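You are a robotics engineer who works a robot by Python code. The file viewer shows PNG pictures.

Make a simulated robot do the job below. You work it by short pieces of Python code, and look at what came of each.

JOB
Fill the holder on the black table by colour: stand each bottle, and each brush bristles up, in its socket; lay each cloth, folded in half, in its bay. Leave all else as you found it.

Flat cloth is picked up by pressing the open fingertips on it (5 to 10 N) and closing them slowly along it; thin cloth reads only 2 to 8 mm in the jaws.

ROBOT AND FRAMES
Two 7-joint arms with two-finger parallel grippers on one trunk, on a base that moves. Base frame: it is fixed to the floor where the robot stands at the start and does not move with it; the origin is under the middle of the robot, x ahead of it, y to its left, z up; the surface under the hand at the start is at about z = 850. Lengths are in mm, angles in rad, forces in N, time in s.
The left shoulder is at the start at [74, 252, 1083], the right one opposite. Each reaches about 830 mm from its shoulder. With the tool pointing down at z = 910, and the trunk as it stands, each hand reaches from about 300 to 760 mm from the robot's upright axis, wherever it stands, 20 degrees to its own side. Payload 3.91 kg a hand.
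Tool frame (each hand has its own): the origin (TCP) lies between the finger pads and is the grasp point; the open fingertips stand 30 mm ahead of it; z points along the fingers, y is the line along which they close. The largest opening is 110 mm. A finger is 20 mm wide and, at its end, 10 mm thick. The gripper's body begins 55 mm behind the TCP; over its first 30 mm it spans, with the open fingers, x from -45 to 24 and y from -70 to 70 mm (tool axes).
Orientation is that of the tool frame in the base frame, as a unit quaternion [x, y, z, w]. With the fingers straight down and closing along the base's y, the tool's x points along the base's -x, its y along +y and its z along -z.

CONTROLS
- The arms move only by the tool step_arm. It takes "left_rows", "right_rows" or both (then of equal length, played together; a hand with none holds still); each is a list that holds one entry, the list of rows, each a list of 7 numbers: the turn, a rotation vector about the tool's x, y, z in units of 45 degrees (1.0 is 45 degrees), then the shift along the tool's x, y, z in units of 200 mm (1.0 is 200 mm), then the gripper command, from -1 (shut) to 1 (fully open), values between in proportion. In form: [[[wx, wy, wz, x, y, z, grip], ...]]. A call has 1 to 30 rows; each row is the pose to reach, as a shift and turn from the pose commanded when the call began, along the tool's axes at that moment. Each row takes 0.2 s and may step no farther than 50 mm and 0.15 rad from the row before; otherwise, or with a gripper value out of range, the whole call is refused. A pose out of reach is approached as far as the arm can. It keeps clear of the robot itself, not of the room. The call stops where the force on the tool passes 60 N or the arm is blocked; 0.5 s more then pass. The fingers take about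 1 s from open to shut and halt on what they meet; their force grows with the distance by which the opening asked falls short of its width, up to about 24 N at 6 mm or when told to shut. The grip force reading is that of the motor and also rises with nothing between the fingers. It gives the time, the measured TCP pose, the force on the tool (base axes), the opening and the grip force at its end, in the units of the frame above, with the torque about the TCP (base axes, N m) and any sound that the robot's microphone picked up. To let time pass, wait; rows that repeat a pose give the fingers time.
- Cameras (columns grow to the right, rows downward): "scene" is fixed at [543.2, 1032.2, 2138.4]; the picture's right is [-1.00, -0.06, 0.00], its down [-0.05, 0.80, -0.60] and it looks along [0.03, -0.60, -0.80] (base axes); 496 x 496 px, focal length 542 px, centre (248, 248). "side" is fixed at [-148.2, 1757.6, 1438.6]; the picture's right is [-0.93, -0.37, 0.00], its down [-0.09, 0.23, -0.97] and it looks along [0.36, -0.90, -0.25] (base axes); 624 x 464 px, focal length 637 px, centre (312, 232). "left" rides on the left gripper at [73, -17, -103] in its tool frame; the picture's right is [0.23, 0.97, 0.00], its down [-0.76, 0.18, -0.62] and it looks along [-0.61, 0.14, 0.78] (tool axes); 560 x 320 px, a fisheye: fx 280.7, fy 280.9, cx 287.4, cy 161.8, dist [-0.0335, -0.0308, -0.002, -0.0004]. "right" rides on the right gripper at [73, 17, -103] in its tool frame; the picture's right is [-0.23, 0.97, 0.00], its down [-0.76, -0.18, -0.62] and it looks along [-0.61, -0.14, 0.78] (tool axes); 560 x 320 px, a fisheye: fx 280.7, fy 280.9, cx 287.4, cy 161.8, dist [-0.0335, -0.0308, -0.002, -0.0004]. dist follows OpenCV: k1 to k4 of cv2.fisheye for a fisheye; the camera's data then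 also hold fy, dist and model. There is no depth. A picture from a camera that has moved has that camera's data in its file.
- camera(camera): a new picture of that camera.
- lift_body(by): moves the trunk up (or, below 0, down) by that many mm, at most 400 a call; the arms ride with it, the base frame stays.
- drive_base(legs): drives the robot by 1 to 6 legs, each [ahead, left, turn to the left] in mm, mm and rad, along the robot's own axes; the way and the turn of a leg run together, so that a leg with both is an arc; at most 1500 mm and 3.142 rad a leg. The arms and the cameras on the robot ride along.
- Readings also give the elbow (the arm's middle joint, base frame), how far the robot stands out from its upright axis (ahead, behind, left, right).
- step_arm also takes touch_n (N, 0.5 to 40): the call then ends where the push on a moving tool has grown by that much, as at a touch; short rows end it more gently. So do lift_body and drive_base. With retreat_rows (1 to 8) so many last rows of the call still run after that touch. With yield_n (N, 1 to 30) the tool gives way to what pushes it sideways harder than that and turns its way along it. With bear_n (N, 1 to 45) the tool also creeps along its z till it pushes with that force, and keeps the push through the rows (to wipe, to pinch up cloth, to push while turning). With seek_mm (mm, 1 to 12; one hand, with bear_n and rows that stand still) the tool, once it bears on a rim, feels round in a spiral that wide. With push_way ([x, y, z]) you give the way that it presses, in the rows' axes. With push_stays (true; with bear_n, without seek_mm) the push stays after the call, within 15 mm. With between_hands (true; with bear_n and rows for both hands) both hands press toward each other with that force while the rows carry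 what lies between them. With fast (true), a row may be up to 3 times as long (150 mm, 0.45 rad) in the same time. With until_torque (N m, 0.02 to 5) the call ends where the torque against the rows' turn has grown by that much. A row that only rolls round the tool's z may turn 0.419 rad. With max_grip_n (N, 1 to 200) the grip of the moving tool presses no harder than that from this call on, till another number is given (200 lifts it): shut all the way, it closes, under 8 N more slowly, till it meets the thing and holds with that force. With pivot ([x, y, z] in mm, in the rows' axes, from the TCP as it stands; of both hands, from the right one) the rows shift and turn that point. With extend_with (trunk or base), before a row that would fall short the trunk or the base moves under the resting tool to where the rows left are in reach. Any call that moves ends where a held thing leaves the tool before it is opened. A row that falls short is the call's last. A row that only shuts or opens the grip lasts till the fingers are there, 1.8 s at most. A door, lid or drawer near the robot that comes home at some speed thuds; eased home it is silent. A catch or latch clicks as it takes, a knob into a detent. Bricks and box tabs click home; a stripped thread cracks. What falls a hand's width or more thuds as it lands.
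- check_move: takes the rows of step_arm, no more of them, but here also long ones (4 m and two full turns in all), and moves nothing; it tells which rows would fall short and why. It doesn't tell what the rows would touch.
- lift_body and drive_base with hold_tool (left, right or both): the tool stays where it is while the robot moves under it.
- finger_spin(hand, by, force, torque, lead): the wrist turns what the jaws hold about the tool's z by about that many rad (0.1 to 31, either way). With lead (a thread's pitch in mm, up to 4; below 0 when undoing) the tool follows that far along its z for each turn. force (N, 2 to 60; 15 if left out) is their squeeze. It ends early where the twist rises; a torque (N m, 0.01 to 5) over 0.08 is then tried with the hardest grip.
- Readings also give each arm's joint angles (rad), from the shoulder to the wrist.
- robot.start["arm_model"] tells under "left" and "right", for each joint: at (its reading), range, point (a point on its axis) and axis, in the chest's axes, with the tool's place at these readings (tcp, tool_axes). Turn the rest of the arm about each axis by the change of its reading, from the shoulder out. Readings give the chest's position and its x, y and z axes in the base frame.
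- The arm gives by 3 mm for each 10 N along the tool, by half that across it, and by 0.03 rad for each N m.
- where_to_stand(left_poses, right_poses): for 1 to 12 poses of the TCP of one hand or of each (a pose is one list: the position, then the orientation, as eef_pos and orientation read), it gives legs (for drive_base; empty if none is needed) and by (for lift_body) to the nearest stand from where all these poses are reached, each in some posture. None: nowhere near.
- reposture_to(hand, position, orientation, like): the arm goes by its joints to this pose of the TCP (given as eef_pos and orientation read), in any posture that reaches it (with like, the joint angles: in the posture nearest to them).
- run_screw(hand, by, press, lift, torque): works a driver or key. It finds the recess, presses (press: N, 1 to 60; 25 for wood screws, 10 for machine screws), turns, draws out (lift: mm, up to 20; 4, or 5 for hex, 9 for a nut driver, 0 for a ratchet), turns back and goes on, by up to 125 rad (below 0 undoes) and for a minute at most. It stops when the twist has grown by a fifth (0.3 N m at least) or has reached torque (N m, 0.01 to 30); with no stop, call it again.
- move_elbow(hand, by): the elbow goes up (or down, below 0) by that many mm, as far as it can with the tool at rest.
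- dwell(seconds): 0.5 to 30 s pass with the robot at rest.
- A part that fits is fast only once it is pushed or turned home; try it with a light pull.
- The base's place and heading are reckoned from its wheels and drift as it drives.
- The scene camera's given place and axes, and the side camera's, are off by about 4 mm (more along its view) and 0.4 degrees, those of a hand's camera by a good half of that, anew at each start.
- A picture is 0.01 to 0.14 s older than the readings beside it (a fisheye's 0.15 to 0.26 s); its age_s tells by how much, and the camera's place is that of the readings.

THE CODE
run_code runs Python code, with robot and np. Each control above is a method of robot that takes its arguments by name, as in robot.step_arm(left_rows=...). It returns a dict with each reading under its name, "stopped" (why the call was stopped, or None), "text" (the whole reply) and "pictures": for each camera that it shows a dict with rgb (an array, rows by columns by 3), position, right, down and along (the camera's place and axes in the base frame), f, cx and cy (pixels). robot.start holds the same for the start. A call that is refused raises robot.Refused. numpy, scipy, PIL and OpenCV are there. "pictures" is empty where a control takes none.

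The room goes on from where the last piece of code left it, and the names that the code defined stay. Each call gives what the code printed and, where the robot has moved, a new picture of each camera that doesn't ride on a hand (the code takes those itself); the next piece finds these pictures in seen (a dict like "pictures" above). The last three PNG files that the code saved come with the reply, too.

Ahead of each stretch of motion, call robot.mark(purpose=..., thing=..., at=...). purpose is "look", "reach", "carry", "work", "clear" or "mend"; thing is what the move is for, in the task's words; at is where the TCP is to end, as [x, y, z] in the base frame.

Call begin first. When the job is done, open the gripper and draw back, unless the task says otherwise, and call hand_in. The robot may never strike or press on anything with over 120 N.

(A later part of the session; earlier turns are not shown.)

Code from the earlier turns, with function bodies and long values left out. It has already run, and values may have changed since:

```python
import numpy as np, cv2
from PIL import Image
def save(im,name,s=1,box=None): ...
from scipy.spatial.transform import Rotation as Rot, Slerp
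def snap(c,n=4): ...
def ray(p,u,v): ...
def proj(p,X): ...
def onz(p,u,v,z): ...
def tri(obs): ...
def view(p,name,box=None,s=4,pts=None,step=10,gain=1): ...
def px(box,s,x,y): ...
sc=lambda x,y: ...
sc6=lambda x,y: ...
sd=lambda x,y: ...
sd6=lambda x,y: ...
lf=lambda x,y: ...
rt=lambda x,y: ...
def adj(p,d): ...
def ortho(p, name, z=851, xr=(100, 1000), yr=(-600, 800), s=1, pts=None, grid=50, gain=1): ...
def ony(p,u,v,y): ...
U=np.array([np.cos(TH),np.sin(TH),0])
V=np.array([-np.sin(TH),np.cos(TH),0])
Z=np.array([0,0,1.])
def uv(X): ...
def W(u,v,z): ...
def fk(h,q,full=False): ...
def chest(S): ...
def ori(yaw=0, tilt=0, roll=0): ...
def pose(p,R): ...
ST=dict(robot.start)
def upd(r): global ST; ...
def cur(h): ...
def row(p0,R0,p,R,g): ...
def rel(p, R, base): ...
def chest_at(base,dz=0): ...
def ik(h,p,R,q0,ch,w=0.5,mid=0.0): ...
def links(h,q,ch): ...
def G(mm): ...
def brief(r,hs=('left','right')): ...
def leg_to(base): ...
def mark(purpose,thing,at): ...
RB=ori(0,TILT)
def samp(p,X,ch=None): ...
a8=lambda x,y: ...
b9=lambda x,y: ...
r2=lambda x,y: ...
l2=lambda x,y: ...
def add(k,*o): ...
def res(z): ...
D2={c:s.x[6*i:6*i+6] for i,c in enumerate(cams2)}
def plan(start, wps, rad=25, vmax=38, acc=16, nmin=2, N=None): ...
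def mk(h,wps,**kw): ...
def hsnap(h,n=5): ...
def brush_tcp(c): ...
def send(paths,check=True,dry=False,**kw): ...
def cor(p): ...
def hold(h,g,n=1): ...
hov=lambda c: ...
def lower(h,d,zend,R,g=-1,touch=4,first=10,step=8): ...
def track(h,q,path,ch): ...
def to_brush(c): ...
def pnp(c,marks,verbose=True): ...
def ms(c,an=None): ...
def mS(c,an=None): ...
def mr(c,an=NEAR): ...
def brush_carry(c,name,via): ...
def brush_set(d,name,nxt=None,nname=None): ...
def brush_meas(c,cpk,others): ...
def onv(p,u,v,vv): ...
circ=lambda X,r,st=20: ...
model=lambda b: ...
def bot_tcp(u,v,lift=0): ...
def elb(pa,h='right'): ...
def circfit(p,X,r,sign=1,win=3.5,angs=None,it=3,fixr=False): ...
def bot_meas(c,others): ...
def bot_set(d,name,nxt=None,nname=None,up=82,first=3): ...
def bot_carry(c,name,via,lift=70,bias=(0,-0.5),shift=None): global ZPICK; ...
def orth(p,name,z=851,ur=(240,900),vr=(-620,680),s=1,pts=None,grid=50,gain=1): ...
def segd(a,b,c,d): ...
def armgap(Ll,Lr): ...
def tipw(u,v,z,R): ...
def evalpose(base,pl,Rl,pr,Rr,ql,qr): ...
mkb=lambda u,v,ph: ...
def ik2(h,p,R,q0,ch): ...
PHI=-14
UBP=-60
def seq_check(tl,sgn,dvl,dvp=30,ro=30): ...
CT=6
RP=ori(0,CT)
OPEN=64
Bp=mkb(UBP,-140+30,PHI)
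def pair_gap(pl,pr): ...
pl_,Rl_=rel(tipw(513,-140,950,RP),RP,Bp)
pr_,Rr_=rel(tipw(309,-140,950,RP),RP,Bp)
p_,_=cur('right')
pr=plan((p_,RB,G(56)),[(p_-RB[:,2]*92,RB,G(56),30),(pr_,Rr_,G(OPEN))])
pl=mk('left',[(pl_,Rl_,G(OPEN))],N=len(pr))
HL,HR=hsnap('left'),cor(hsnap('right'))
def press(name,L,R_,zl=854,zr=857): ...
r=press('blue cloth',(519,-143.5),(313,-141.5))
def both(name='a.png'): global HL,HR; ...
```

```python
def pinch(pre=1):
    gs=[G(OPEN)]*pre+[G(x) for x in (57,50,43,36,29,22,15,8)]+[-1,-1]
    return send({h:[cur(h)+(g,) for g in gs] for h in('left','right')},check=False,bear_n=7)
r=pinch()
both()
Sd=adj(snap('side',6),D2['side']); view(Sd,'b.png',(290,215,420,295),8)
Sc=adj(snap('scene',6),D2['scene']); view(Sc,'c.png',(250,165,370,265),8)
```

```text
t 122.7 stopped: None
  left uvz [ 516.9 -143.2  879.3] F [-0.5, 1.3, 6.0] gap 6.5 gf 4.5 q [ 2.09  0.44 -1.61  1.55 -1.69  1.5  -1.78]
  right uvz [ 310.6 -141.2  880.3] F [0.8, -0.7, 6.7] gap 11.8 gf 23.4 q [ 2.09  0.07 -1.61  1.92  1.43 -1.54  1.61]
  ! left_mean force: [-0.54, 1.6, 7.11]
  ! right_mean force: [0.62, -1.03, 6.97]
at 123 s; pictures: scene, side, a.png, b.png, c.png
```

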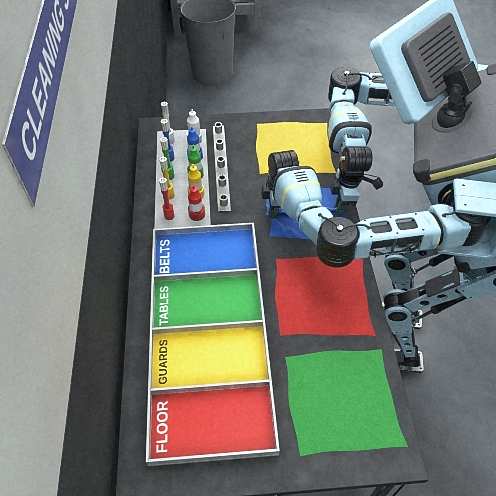

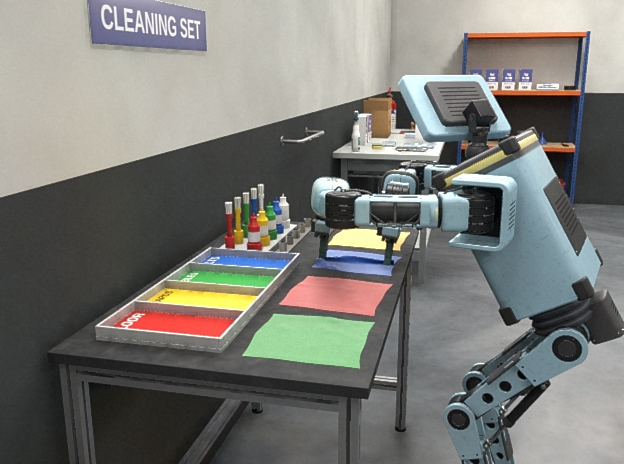

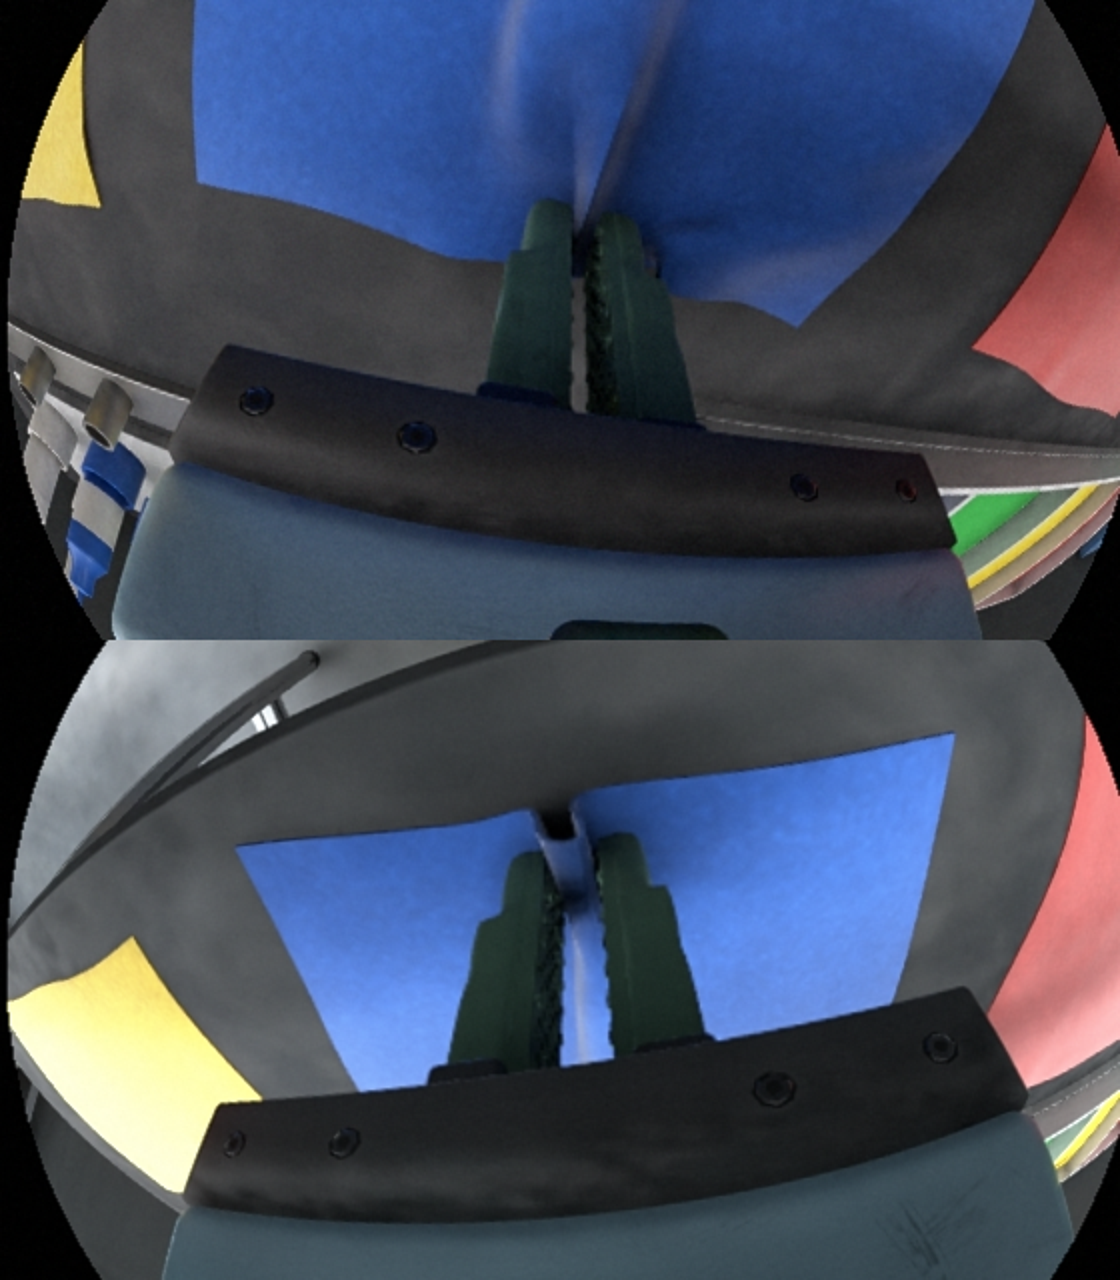

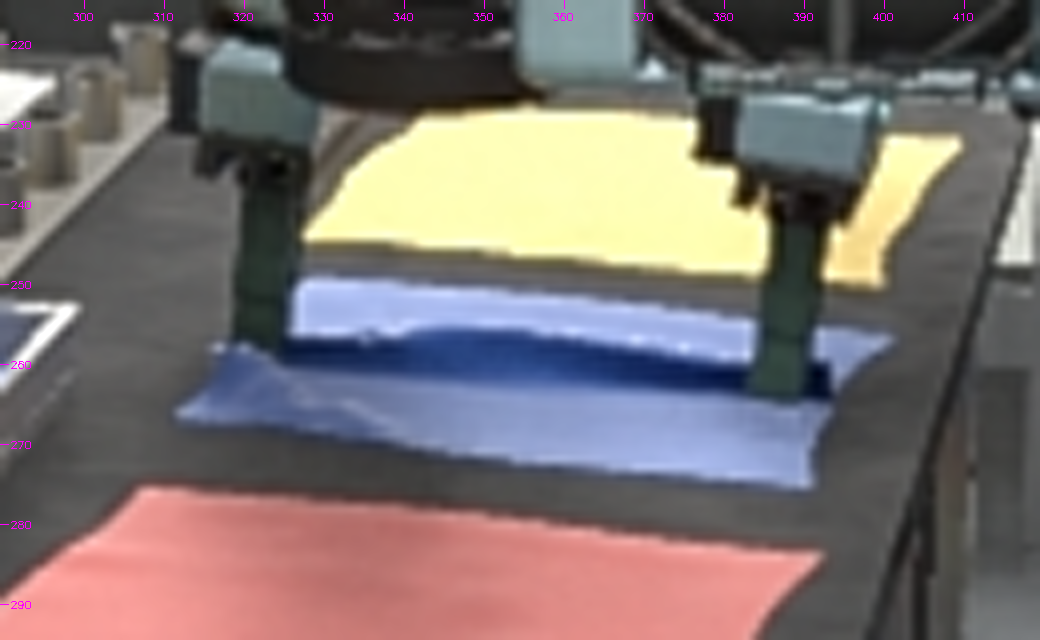

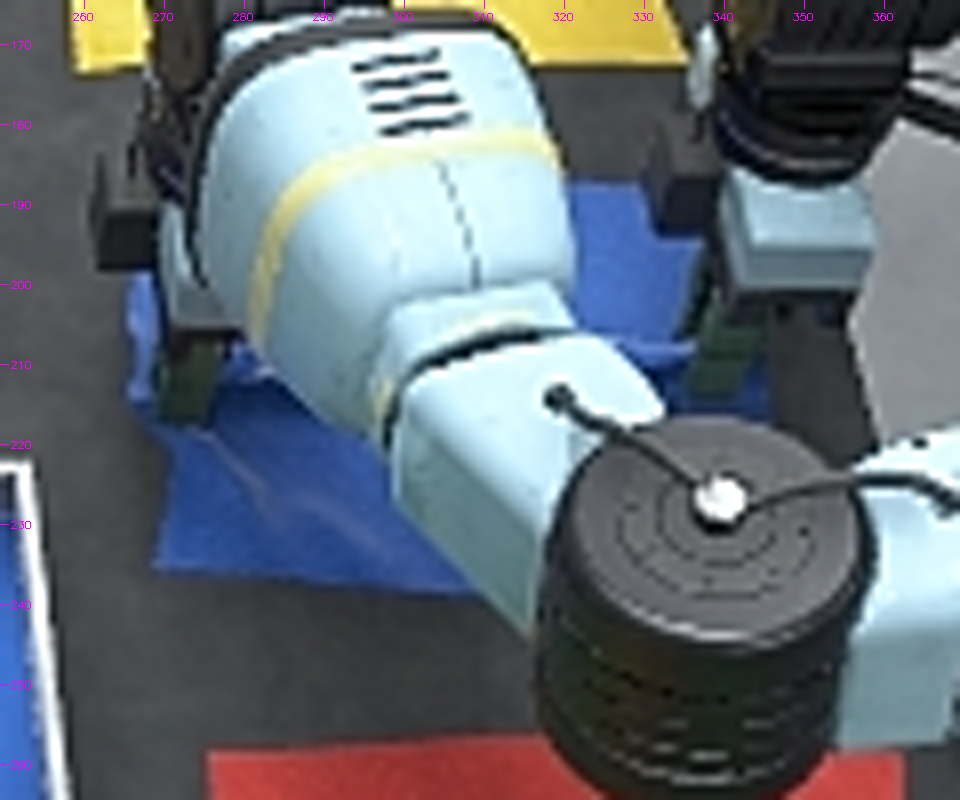

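```python
print(r['text'])
rr=robot.camera(camera='left'); print({k:v for k,v in rr.items() if k not in('pictures',)})
HL=hsnap('left',8)
view(HL,'a.png',(200,40,420,200),7,gain=2.2)
_=orth(HL,'b.png',z=849,ur=(420,580),vr=(-300,10),s=4,gain=1.8)
_=orth(HR,'c.png',z=851,ur=(260,420),vr=(-300,10),s=4)
```

```text
clock: 122.7
left_eef_pos: [531.7, -70.5, 879.3]
left_orientation: [-0.067, 0.996, 0.006, 0.054]
left_contact_force: [-0.5, 1.3, 6.0]
left_mean force: [-0.54, 1.6, 7.11]
left_wrist_torque: [0.03, -0.04, 0.02]
left_finger_gap: 6.5
left_grip_force: 4.5
left_joint angles: [2.094, 0.443, -1.611, 1.548, -1.686, 1.504, -1.785]
left_elbow: [377.9, 204.0, 1081.9]
right_eef_pos: [327.1, -97.0, 880.3]
right_orientation: [-0.068, 0.996, 0.004, 0.054]
right_contact_force: [0.8, -0.7, 6.7]
right_mean force: [0.62, -1.03, 6.97]
right_wrist_torque: [-0.04, 0.01, -0.01]
right_finger_gap: 11.8
right_grip_force: 23.4
right_joint angles: [2.086, 0.068, -1.609, 1.92, 1.431, -1.545, 1.609]
right_elbow: [330.1, -407.0, 1078.9]
left joints allow a turn about the tool's z of: [1.222, -4.887]
right joints allow a turn about the tool's z of: [1.571, -4.538]
trunk travel left (down, up): [-351.0, 163.0]
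robot x, y, heading: [-47.0, -120.5, -0.111]
stands out: [610.0, 310.0, 440.0, 320.0]
chest position: [7.3, -125.4, 1097.4]
chest axes: [[0.8552, -0.0955, -0.5094], [0.1111, 0.9938, 0.0001], [0.5063, -0.0567, 0.8605]]
{'stopped': None, 'text': 'taken', 'taken': ''}
at 123 s; pictures: a.png, b.png, c.png
```

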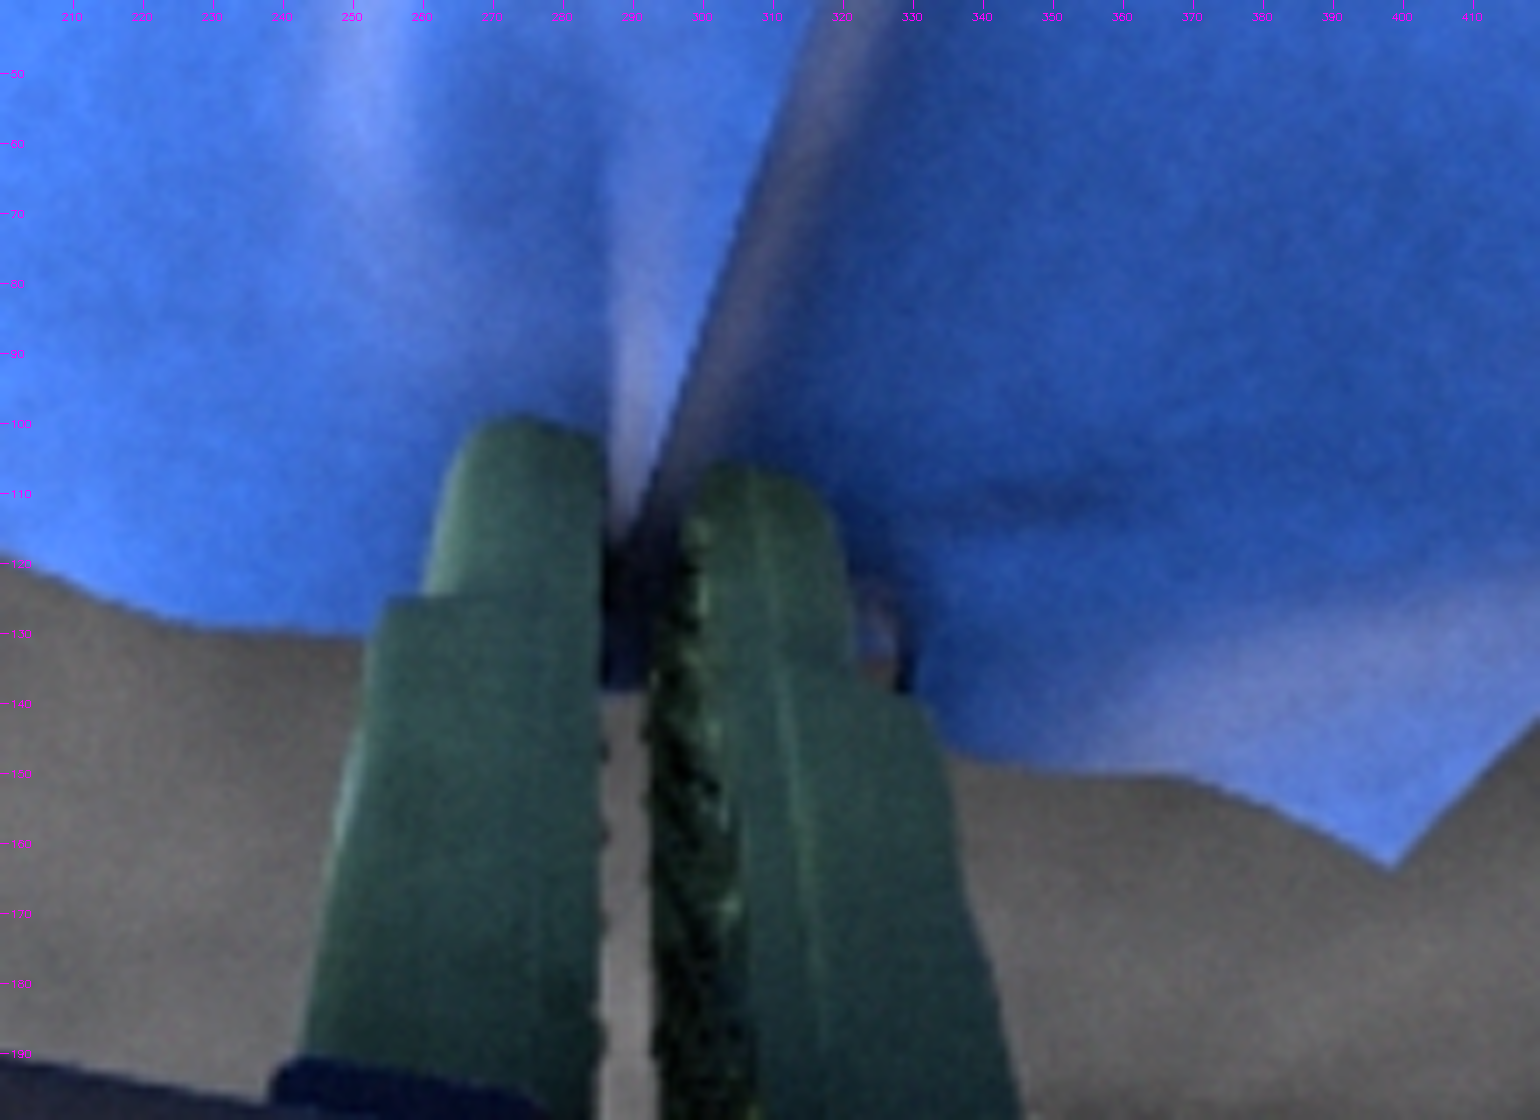

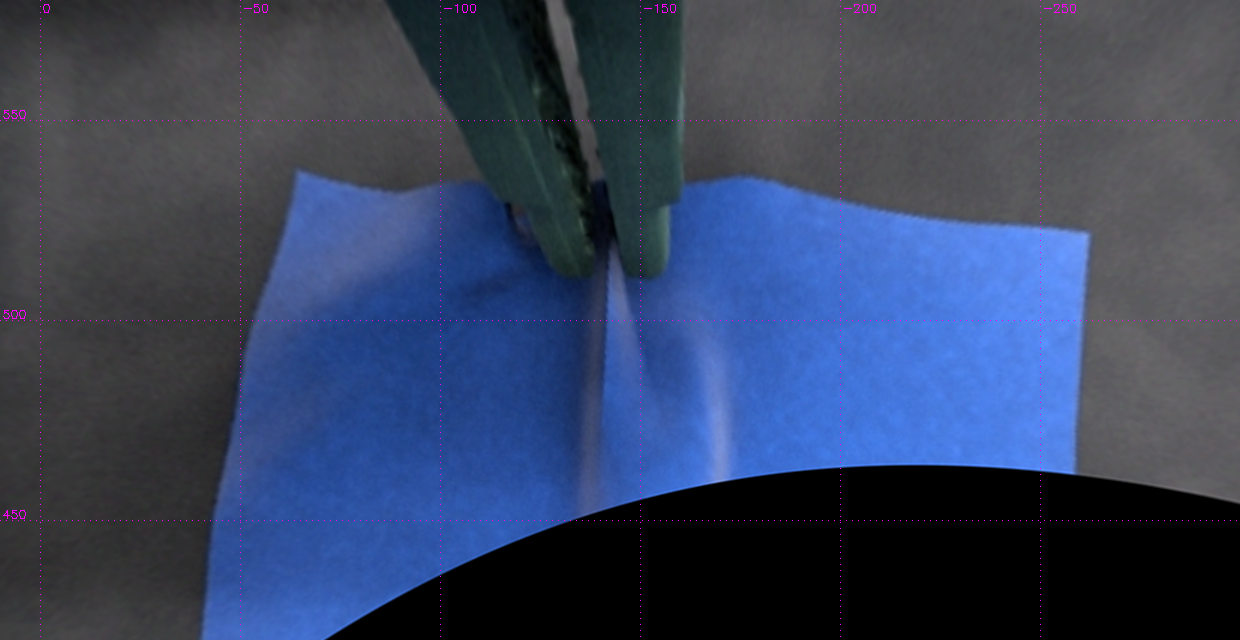

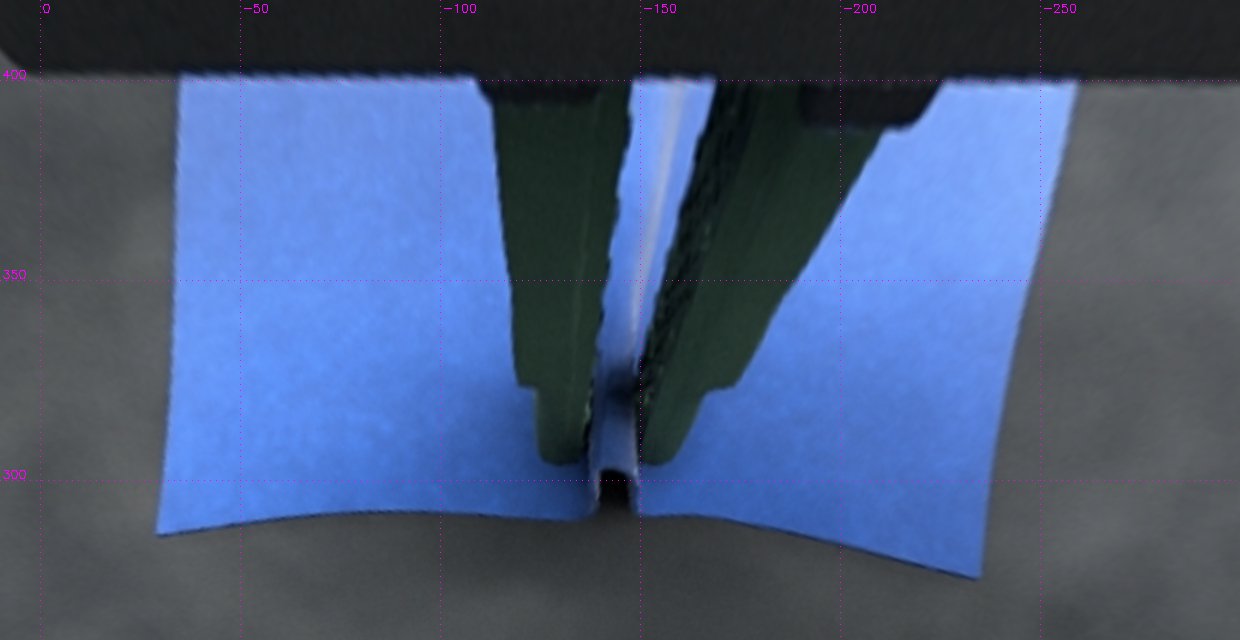

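```python
def cop(h,r=None):
    r=r or ST; F=np.array(r[h+'_contact_force']); T=np.array(r[h+'_wrist_torque'])
    Fu,Fv,Fz=uv(F); Tu,Tv,Tz=uv(T); rz=-0.030
    return np.array([(rz*Fu-Tv)/Fz*1000,(Tu+rz*Fv)/Fz*1000])
mark('mend','blue cloth',cur('right')[0])
r=send({h:[cur(h)+(G(x),) for x in (24,40,56,70,70)] for h in('left','right')},check=False,bear_n=8)
for h in('left','right'): print(h,ST[h+'_wrist_torque'],'centre of pressure u,v',cop(h),'tool y in uvz',uv(cur(h)[1][:,1]).round(4).tolist())
both('c.png')
_=orth(HL,'a.png',z=849,ur=(420,580),vr=(-300,10),s=4,gain=1.8)
_=orth(HR,'b.png',z=851,ur=(260,420),vr=(-300,10),s=4)
```

```text
t 124.8 stopped: None
  left uvz [ 516.1 -145.4  878.7] F [0.8, -4.5, 7.1] gap 68.7 gf 0.1 q [ 2.09  0.44 -1.61  1.54 -1.69  1.5  -1.78]
  right uvz [ 310.4 -139.7  880.3] F [-1.4, 5.3, 8.7] gap 68.9 gf 0.0 q [ 2.08  0.06 -1.61  1.92  1.43 -1.54  1.61]
  ! left_mean force: [1.02, -4.43, 7.37]
  ! right_mean force: [-0.37, 3.79, 7.95]
left [0.11, 0.0, 0.03] centre of pressure u,v [ 1.41 34.64] tool y in uvz [-0.0001, 1.0, 0.0026]
right [-0.14, 0.03, -0.05] centre of pressure u,v [ -3.38 -34.23] tool y in uvz [0.0, 1.0, 0.0008]
at 125 s; pictures: scene, side, c.png, a.png, b.png
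```

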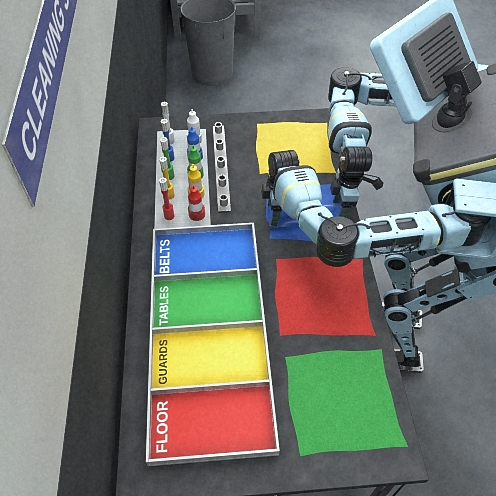

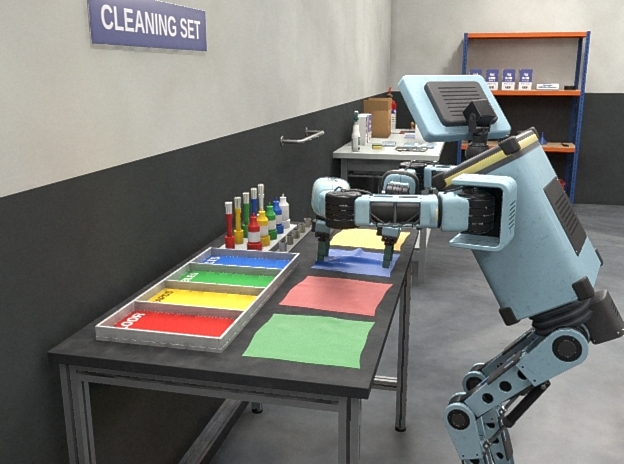

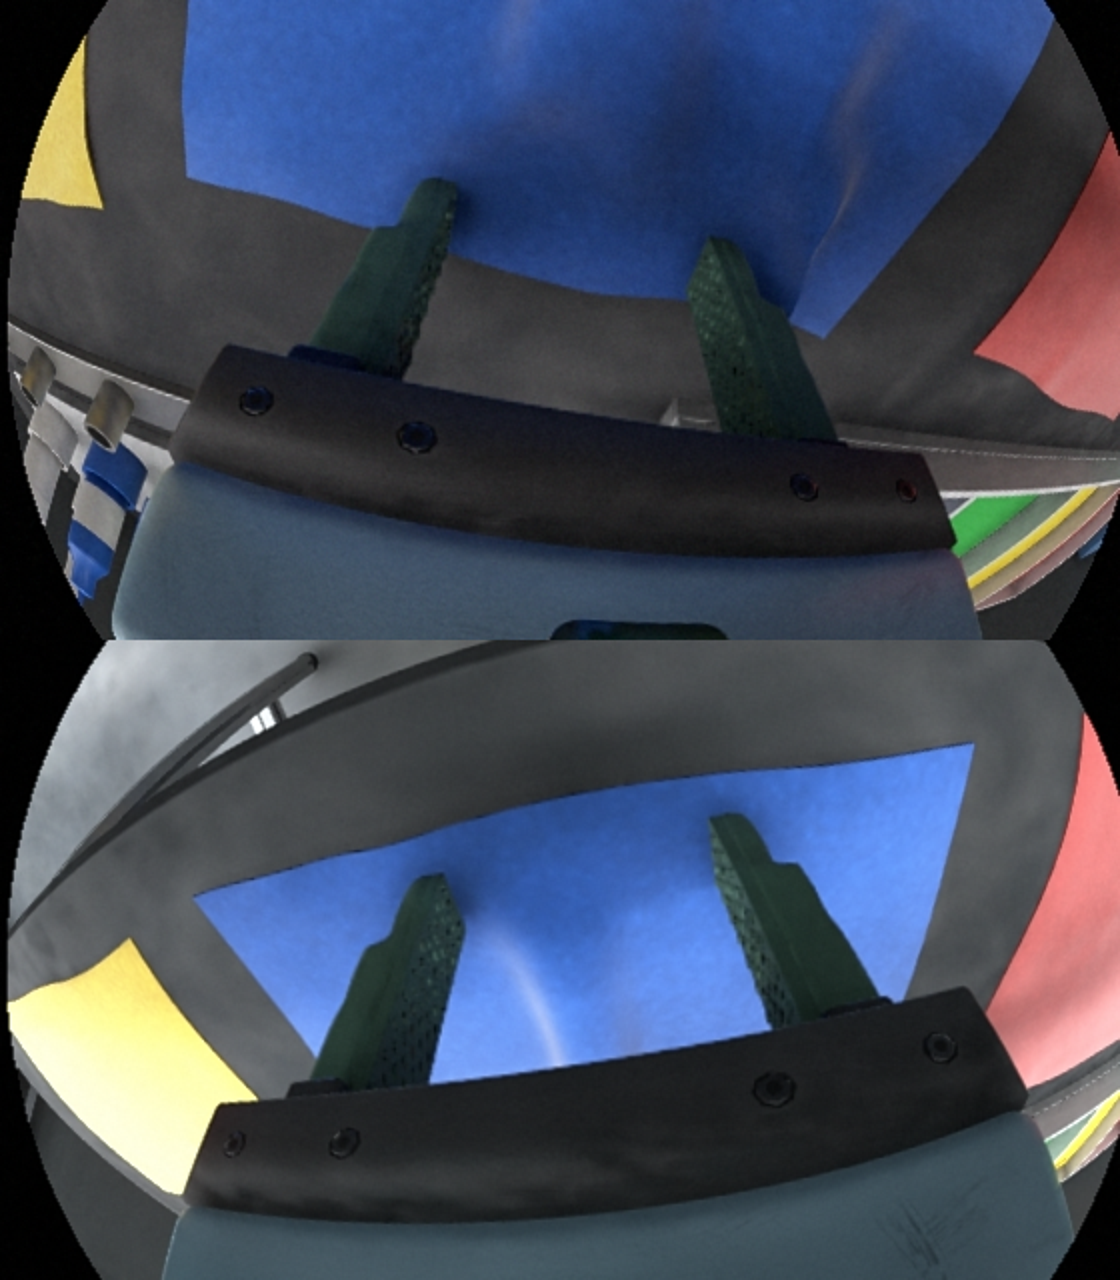

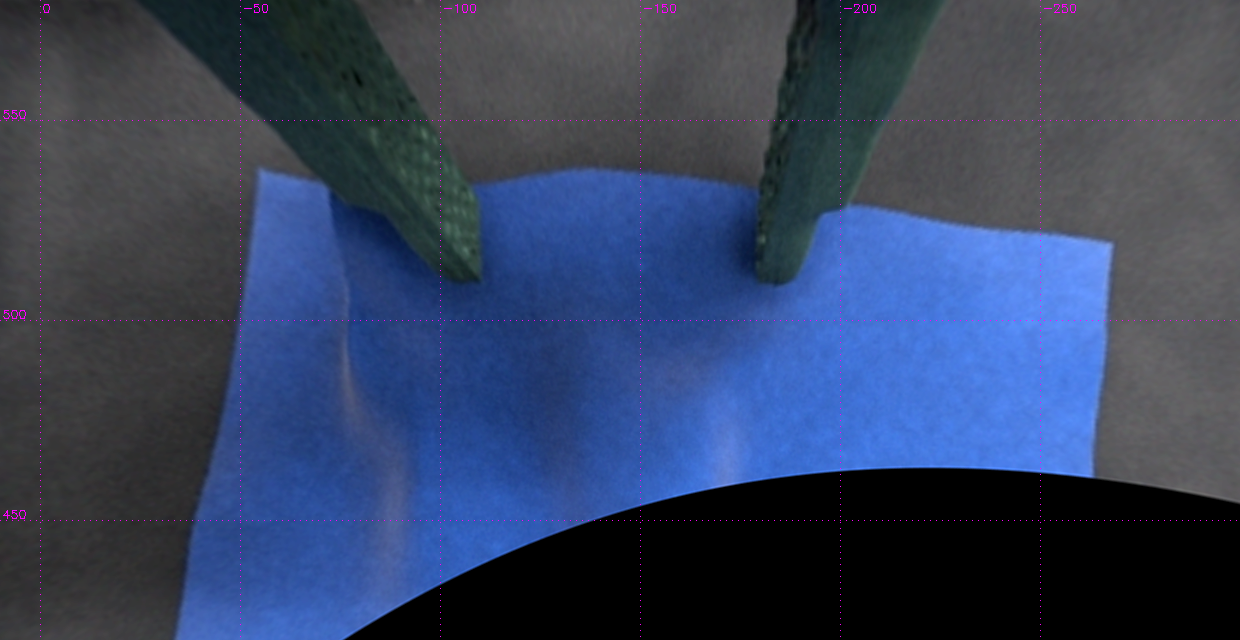

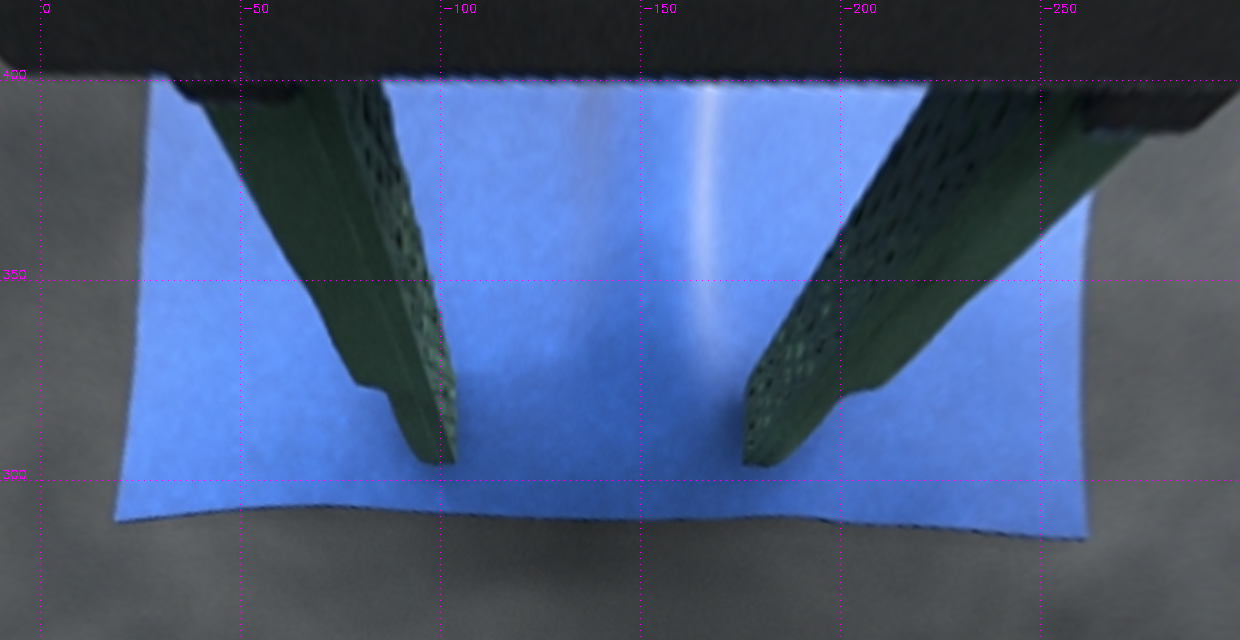

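```python
def rolled(R,deg): return Rot.from_rotvec(U*np.radians(deg)).as_matrix()@R
def stage(gaps,rl=0,rr=0,n=9,dvl=0,dvr=0):
    P={}
    for h,ro,dv in(('left',rl,dvl),('right',rr,dvr)):
        p_,R_=cur(h); P[h]=[(p_+V*dv*(i+1)/len(gaps),rolled(R_,ro),G(x) if x>0 else -1) for i,x in enumerate(gaps)]
    r=send(P,check=False,bear_n=n)
    for h in('left','right'): print(h,'F uvz',uv(np.array(ST[h+'_contact_force'])),'cop',cop(h),'tool y z',cur(h)[1][2,1].round(4))
    return r
def look(vc,col=None):
    both('c.png')
    a=orth(HL,'a.png',z=849,ur=(440,570),vr=(vc-155,vc+155),s=4,gain=1.8)
    b=orth(HR,'b.png',z=851,ur=(260,390),vr=(vc-155,vc+155),s=4)
    im=np.vstack([np.array(Image.open('a.png')),np.array(Image.open('b.png'))]); Image.fromarray(im).save('a.png')
    import os; os.remove('b.png')
r=stage([70,62,55,48],0.55,-0.3)
look(-145)
```

```text
t 126.7 stopped: None
  left uvz [ 516.3 -144.6  878.4] F [-0.7, -0.7, 9.3] gap 47.0 gf 0.1 q [ 2.09  0.44 -1.61  1.54 -1.68  1.51 -1.78]
  right uvz [ 310.2 -140.9  880.3] F [-1.1, 0.2, 8.7] gap 47.9 gf 0.0 q [ 2.09  0.07 -1.61  1.92  1.43 -1.55  1.61]
  ! left_mean force: [-0.77, 0.07, 9.21]
  ! right_mean force: [-0.33, 0.0, 9.08]
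left F uvz [-0.79 -0.6   9.3 ] cop [-8.72  6.75] tool y z 0.0069
right F uvz [-1.06  0.35  8.7 ] cop [-2.98 -7.24] tool y z -0.0014
at 127 s; pictures: scene, side, c.png, a.png
```

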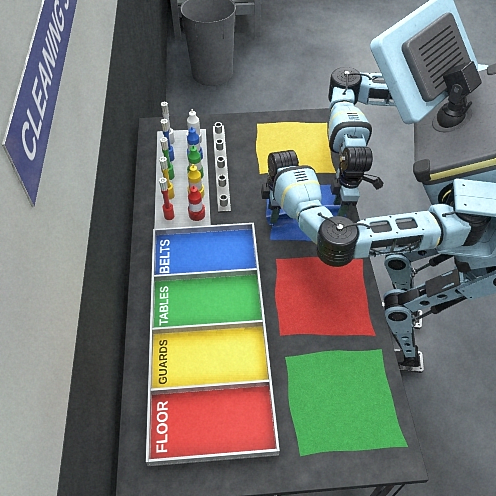

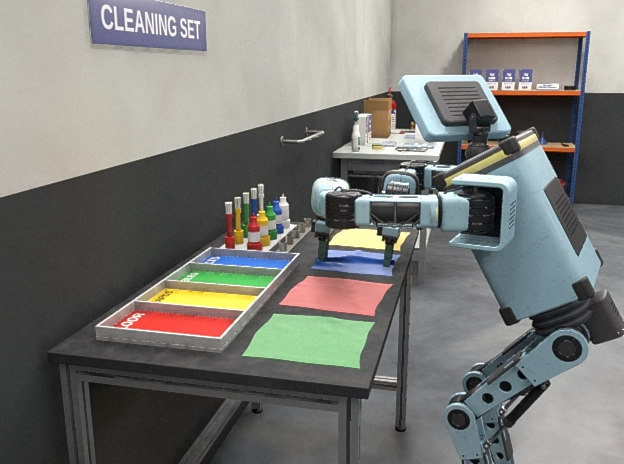

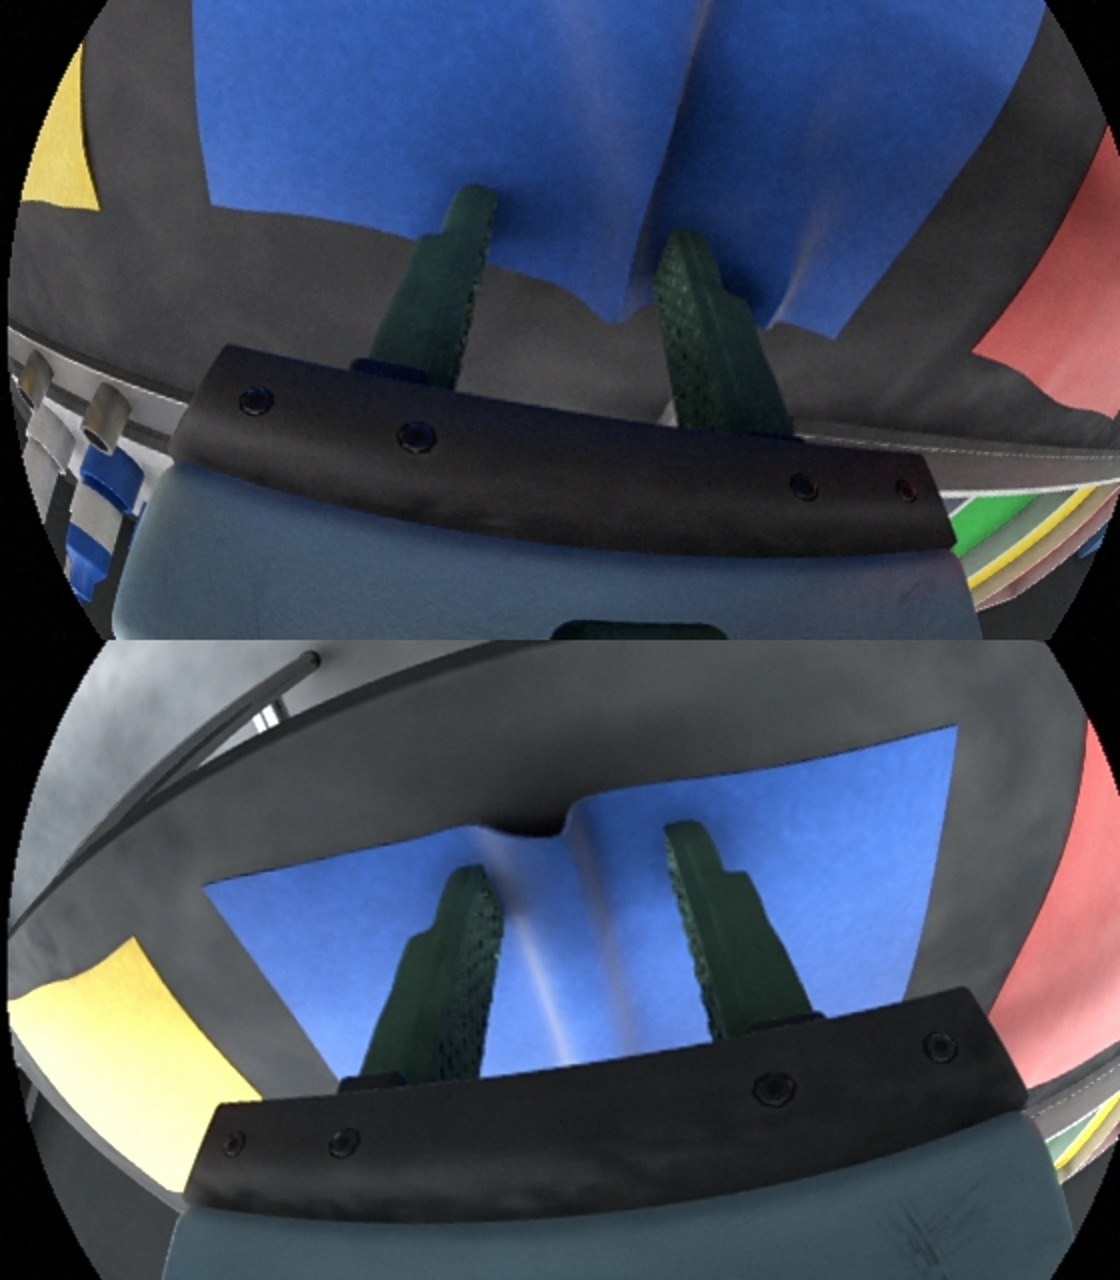

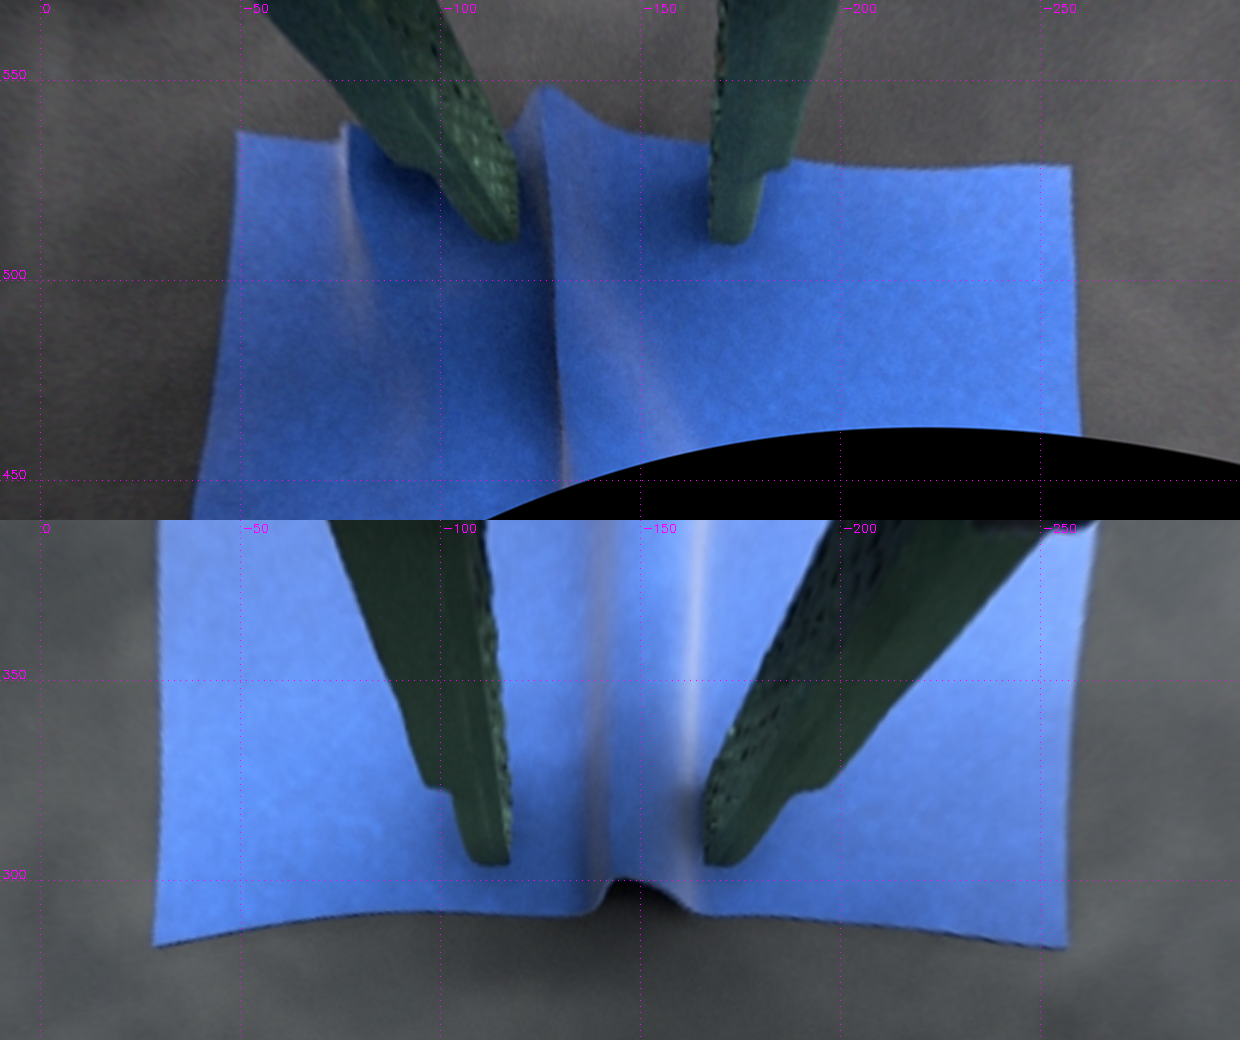

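```python
r=stage([41,34,27,20,13,0,0],0.1,-0.1,n=8)
look(-145)
```

```text
t 134.1 stopped: None
  left uvz [ 516.6 -142.1  878.4] F [-0.8, 4.6, 8.2] gap 2.5 gf 23.8 q [ 2.09  0.44 -1.61  1.54 -1.69  1.52 -1.78]
  right uvz [ 310.3 -142.   880.1] F [1.3, -2.1, 9.2] gap 3.1 gf 6.7 q [ 2.08  0.07 -1.61  1.92  1.43 -1.55  1.6 ]
  ! left_mean force: [-0.9, 3.84, 8.19]
  ! right_mean force: [0.14, -1.69, 8.03]
left F uvz [-0.16  4.67  8.2 ] cop [-5.35  2.22] tool y z 0.0183
right F uvz [ 1.   -2.26  9.2 ] cop [-6.31  1.21] tool y z -0.0054
at 134 s; pictures: scene, side, c.png, a.png
```

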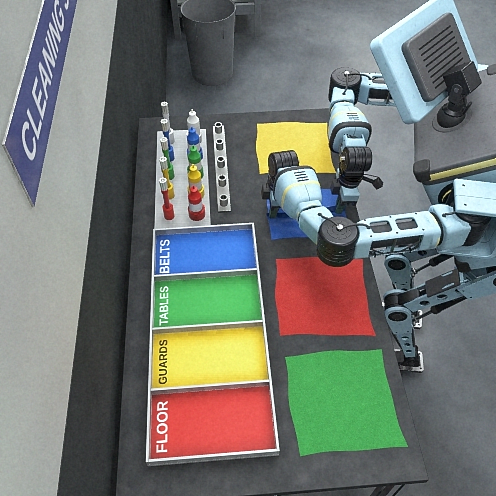

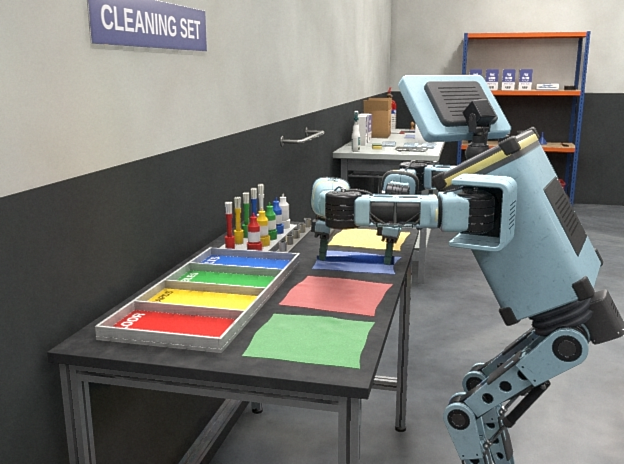

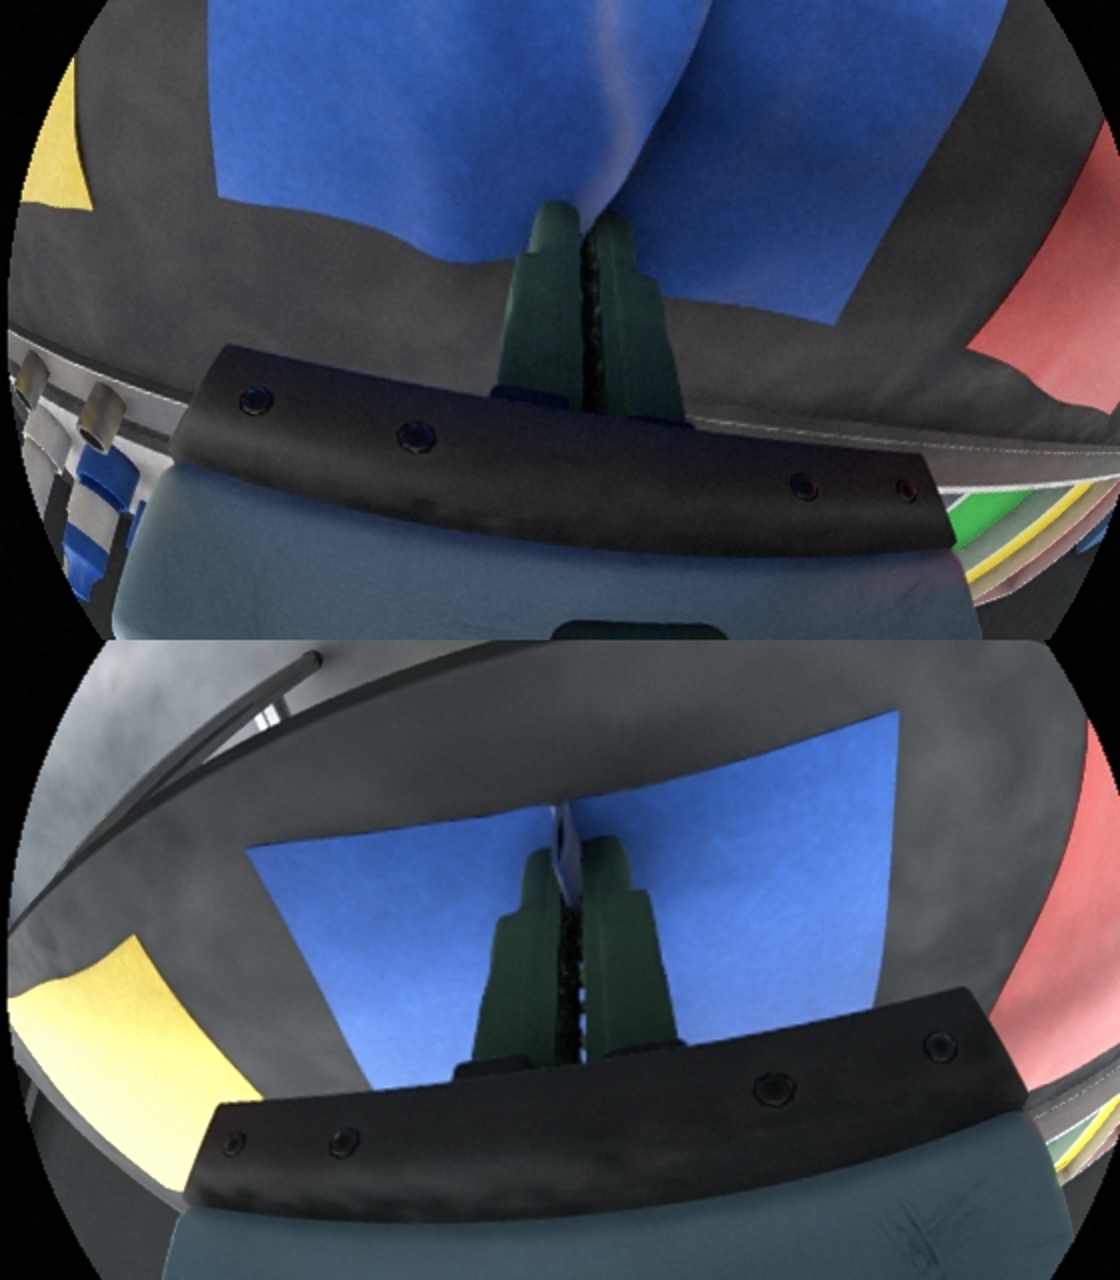

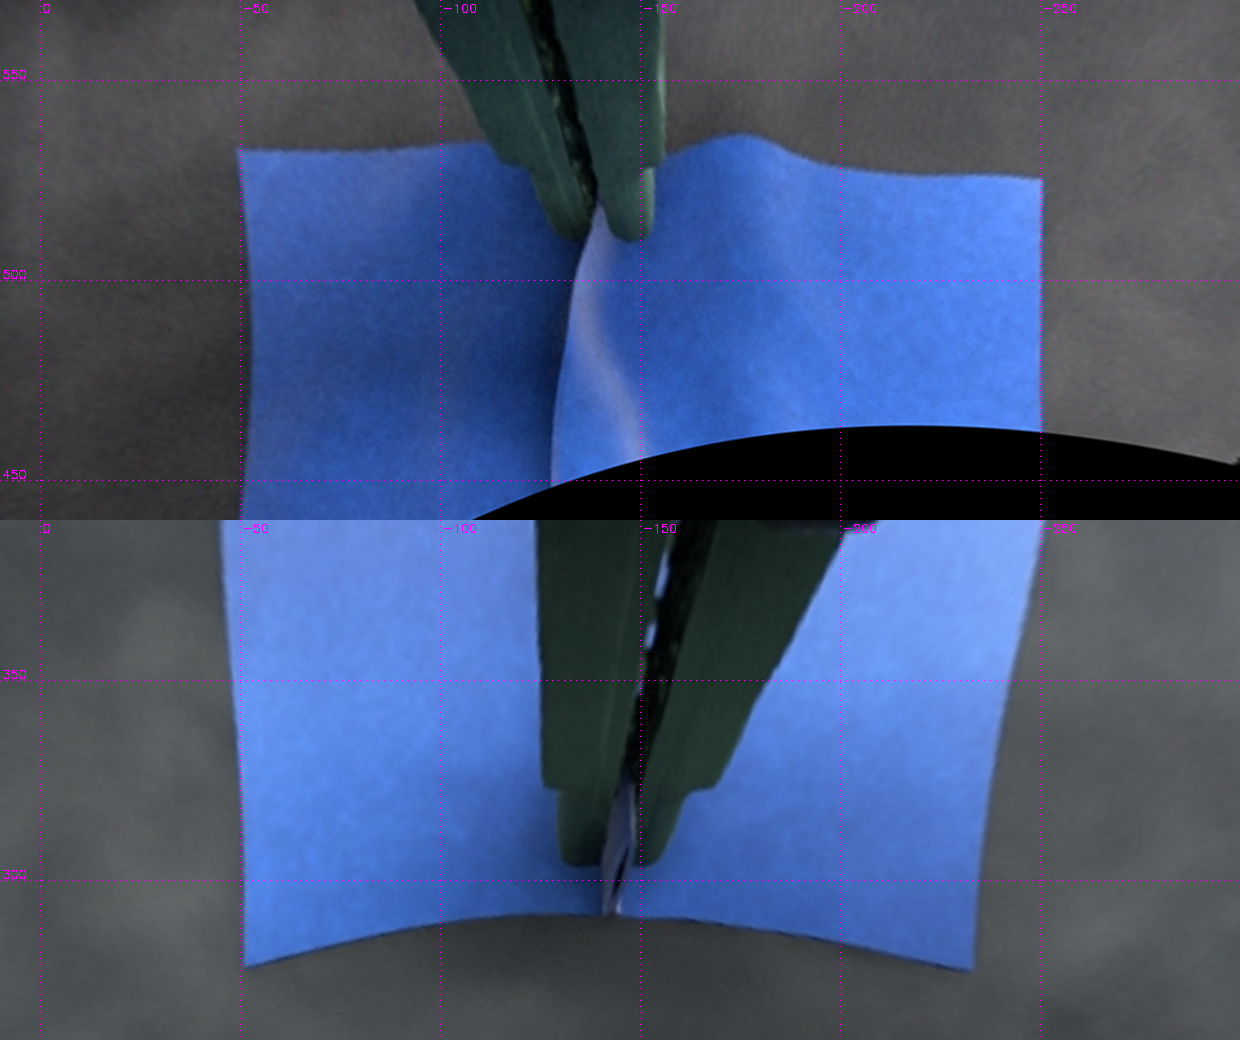

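```python
def lift_cloth(name,z=1030):
    a,_=cur('left'); b,_=cur('right')
    vm=(uv(a)[1]+uv(b)[1])/2
    ta=W(uv(a)[0]-1,vm,z-2); tb=W(uv(b)[0]+1,vm,z)
    mark('carry',name,tb)
    pl=mk('left',[(ta,RP,-1)],vmax=24,acc=9); pr=mk('right',[(tb,RP,-1)],N=len(pl),vmax=24,acc=9)
    return send({'left':pl,'right':pr})
r=lift_cloth('blue cloth')
both('a.png')
Sd=adj(snap('side',6),D2['side']); view(Sd,'b.png',(290,180,420,280),8)
```

```text
t 136.2 stopped: None
  left uvz [ 516.3 -142.7 1024.8] F [-0.1, 0.0, 0.2] gap 2.5 gf 24.5 q [ 2.28  0.42 -1.48  1.48 -1.51  1.73 -1.83]
  right uvz [ 311.6 -141.3 1026.1] F [0.0, -0.1, -0.4] gap 2.9 gf 6.7 q [ 2.28  0.05 -1.36  1.84  1.7  -1.74  1.56]
at 138 s; pictures: scene, side, a.png, b.png
```

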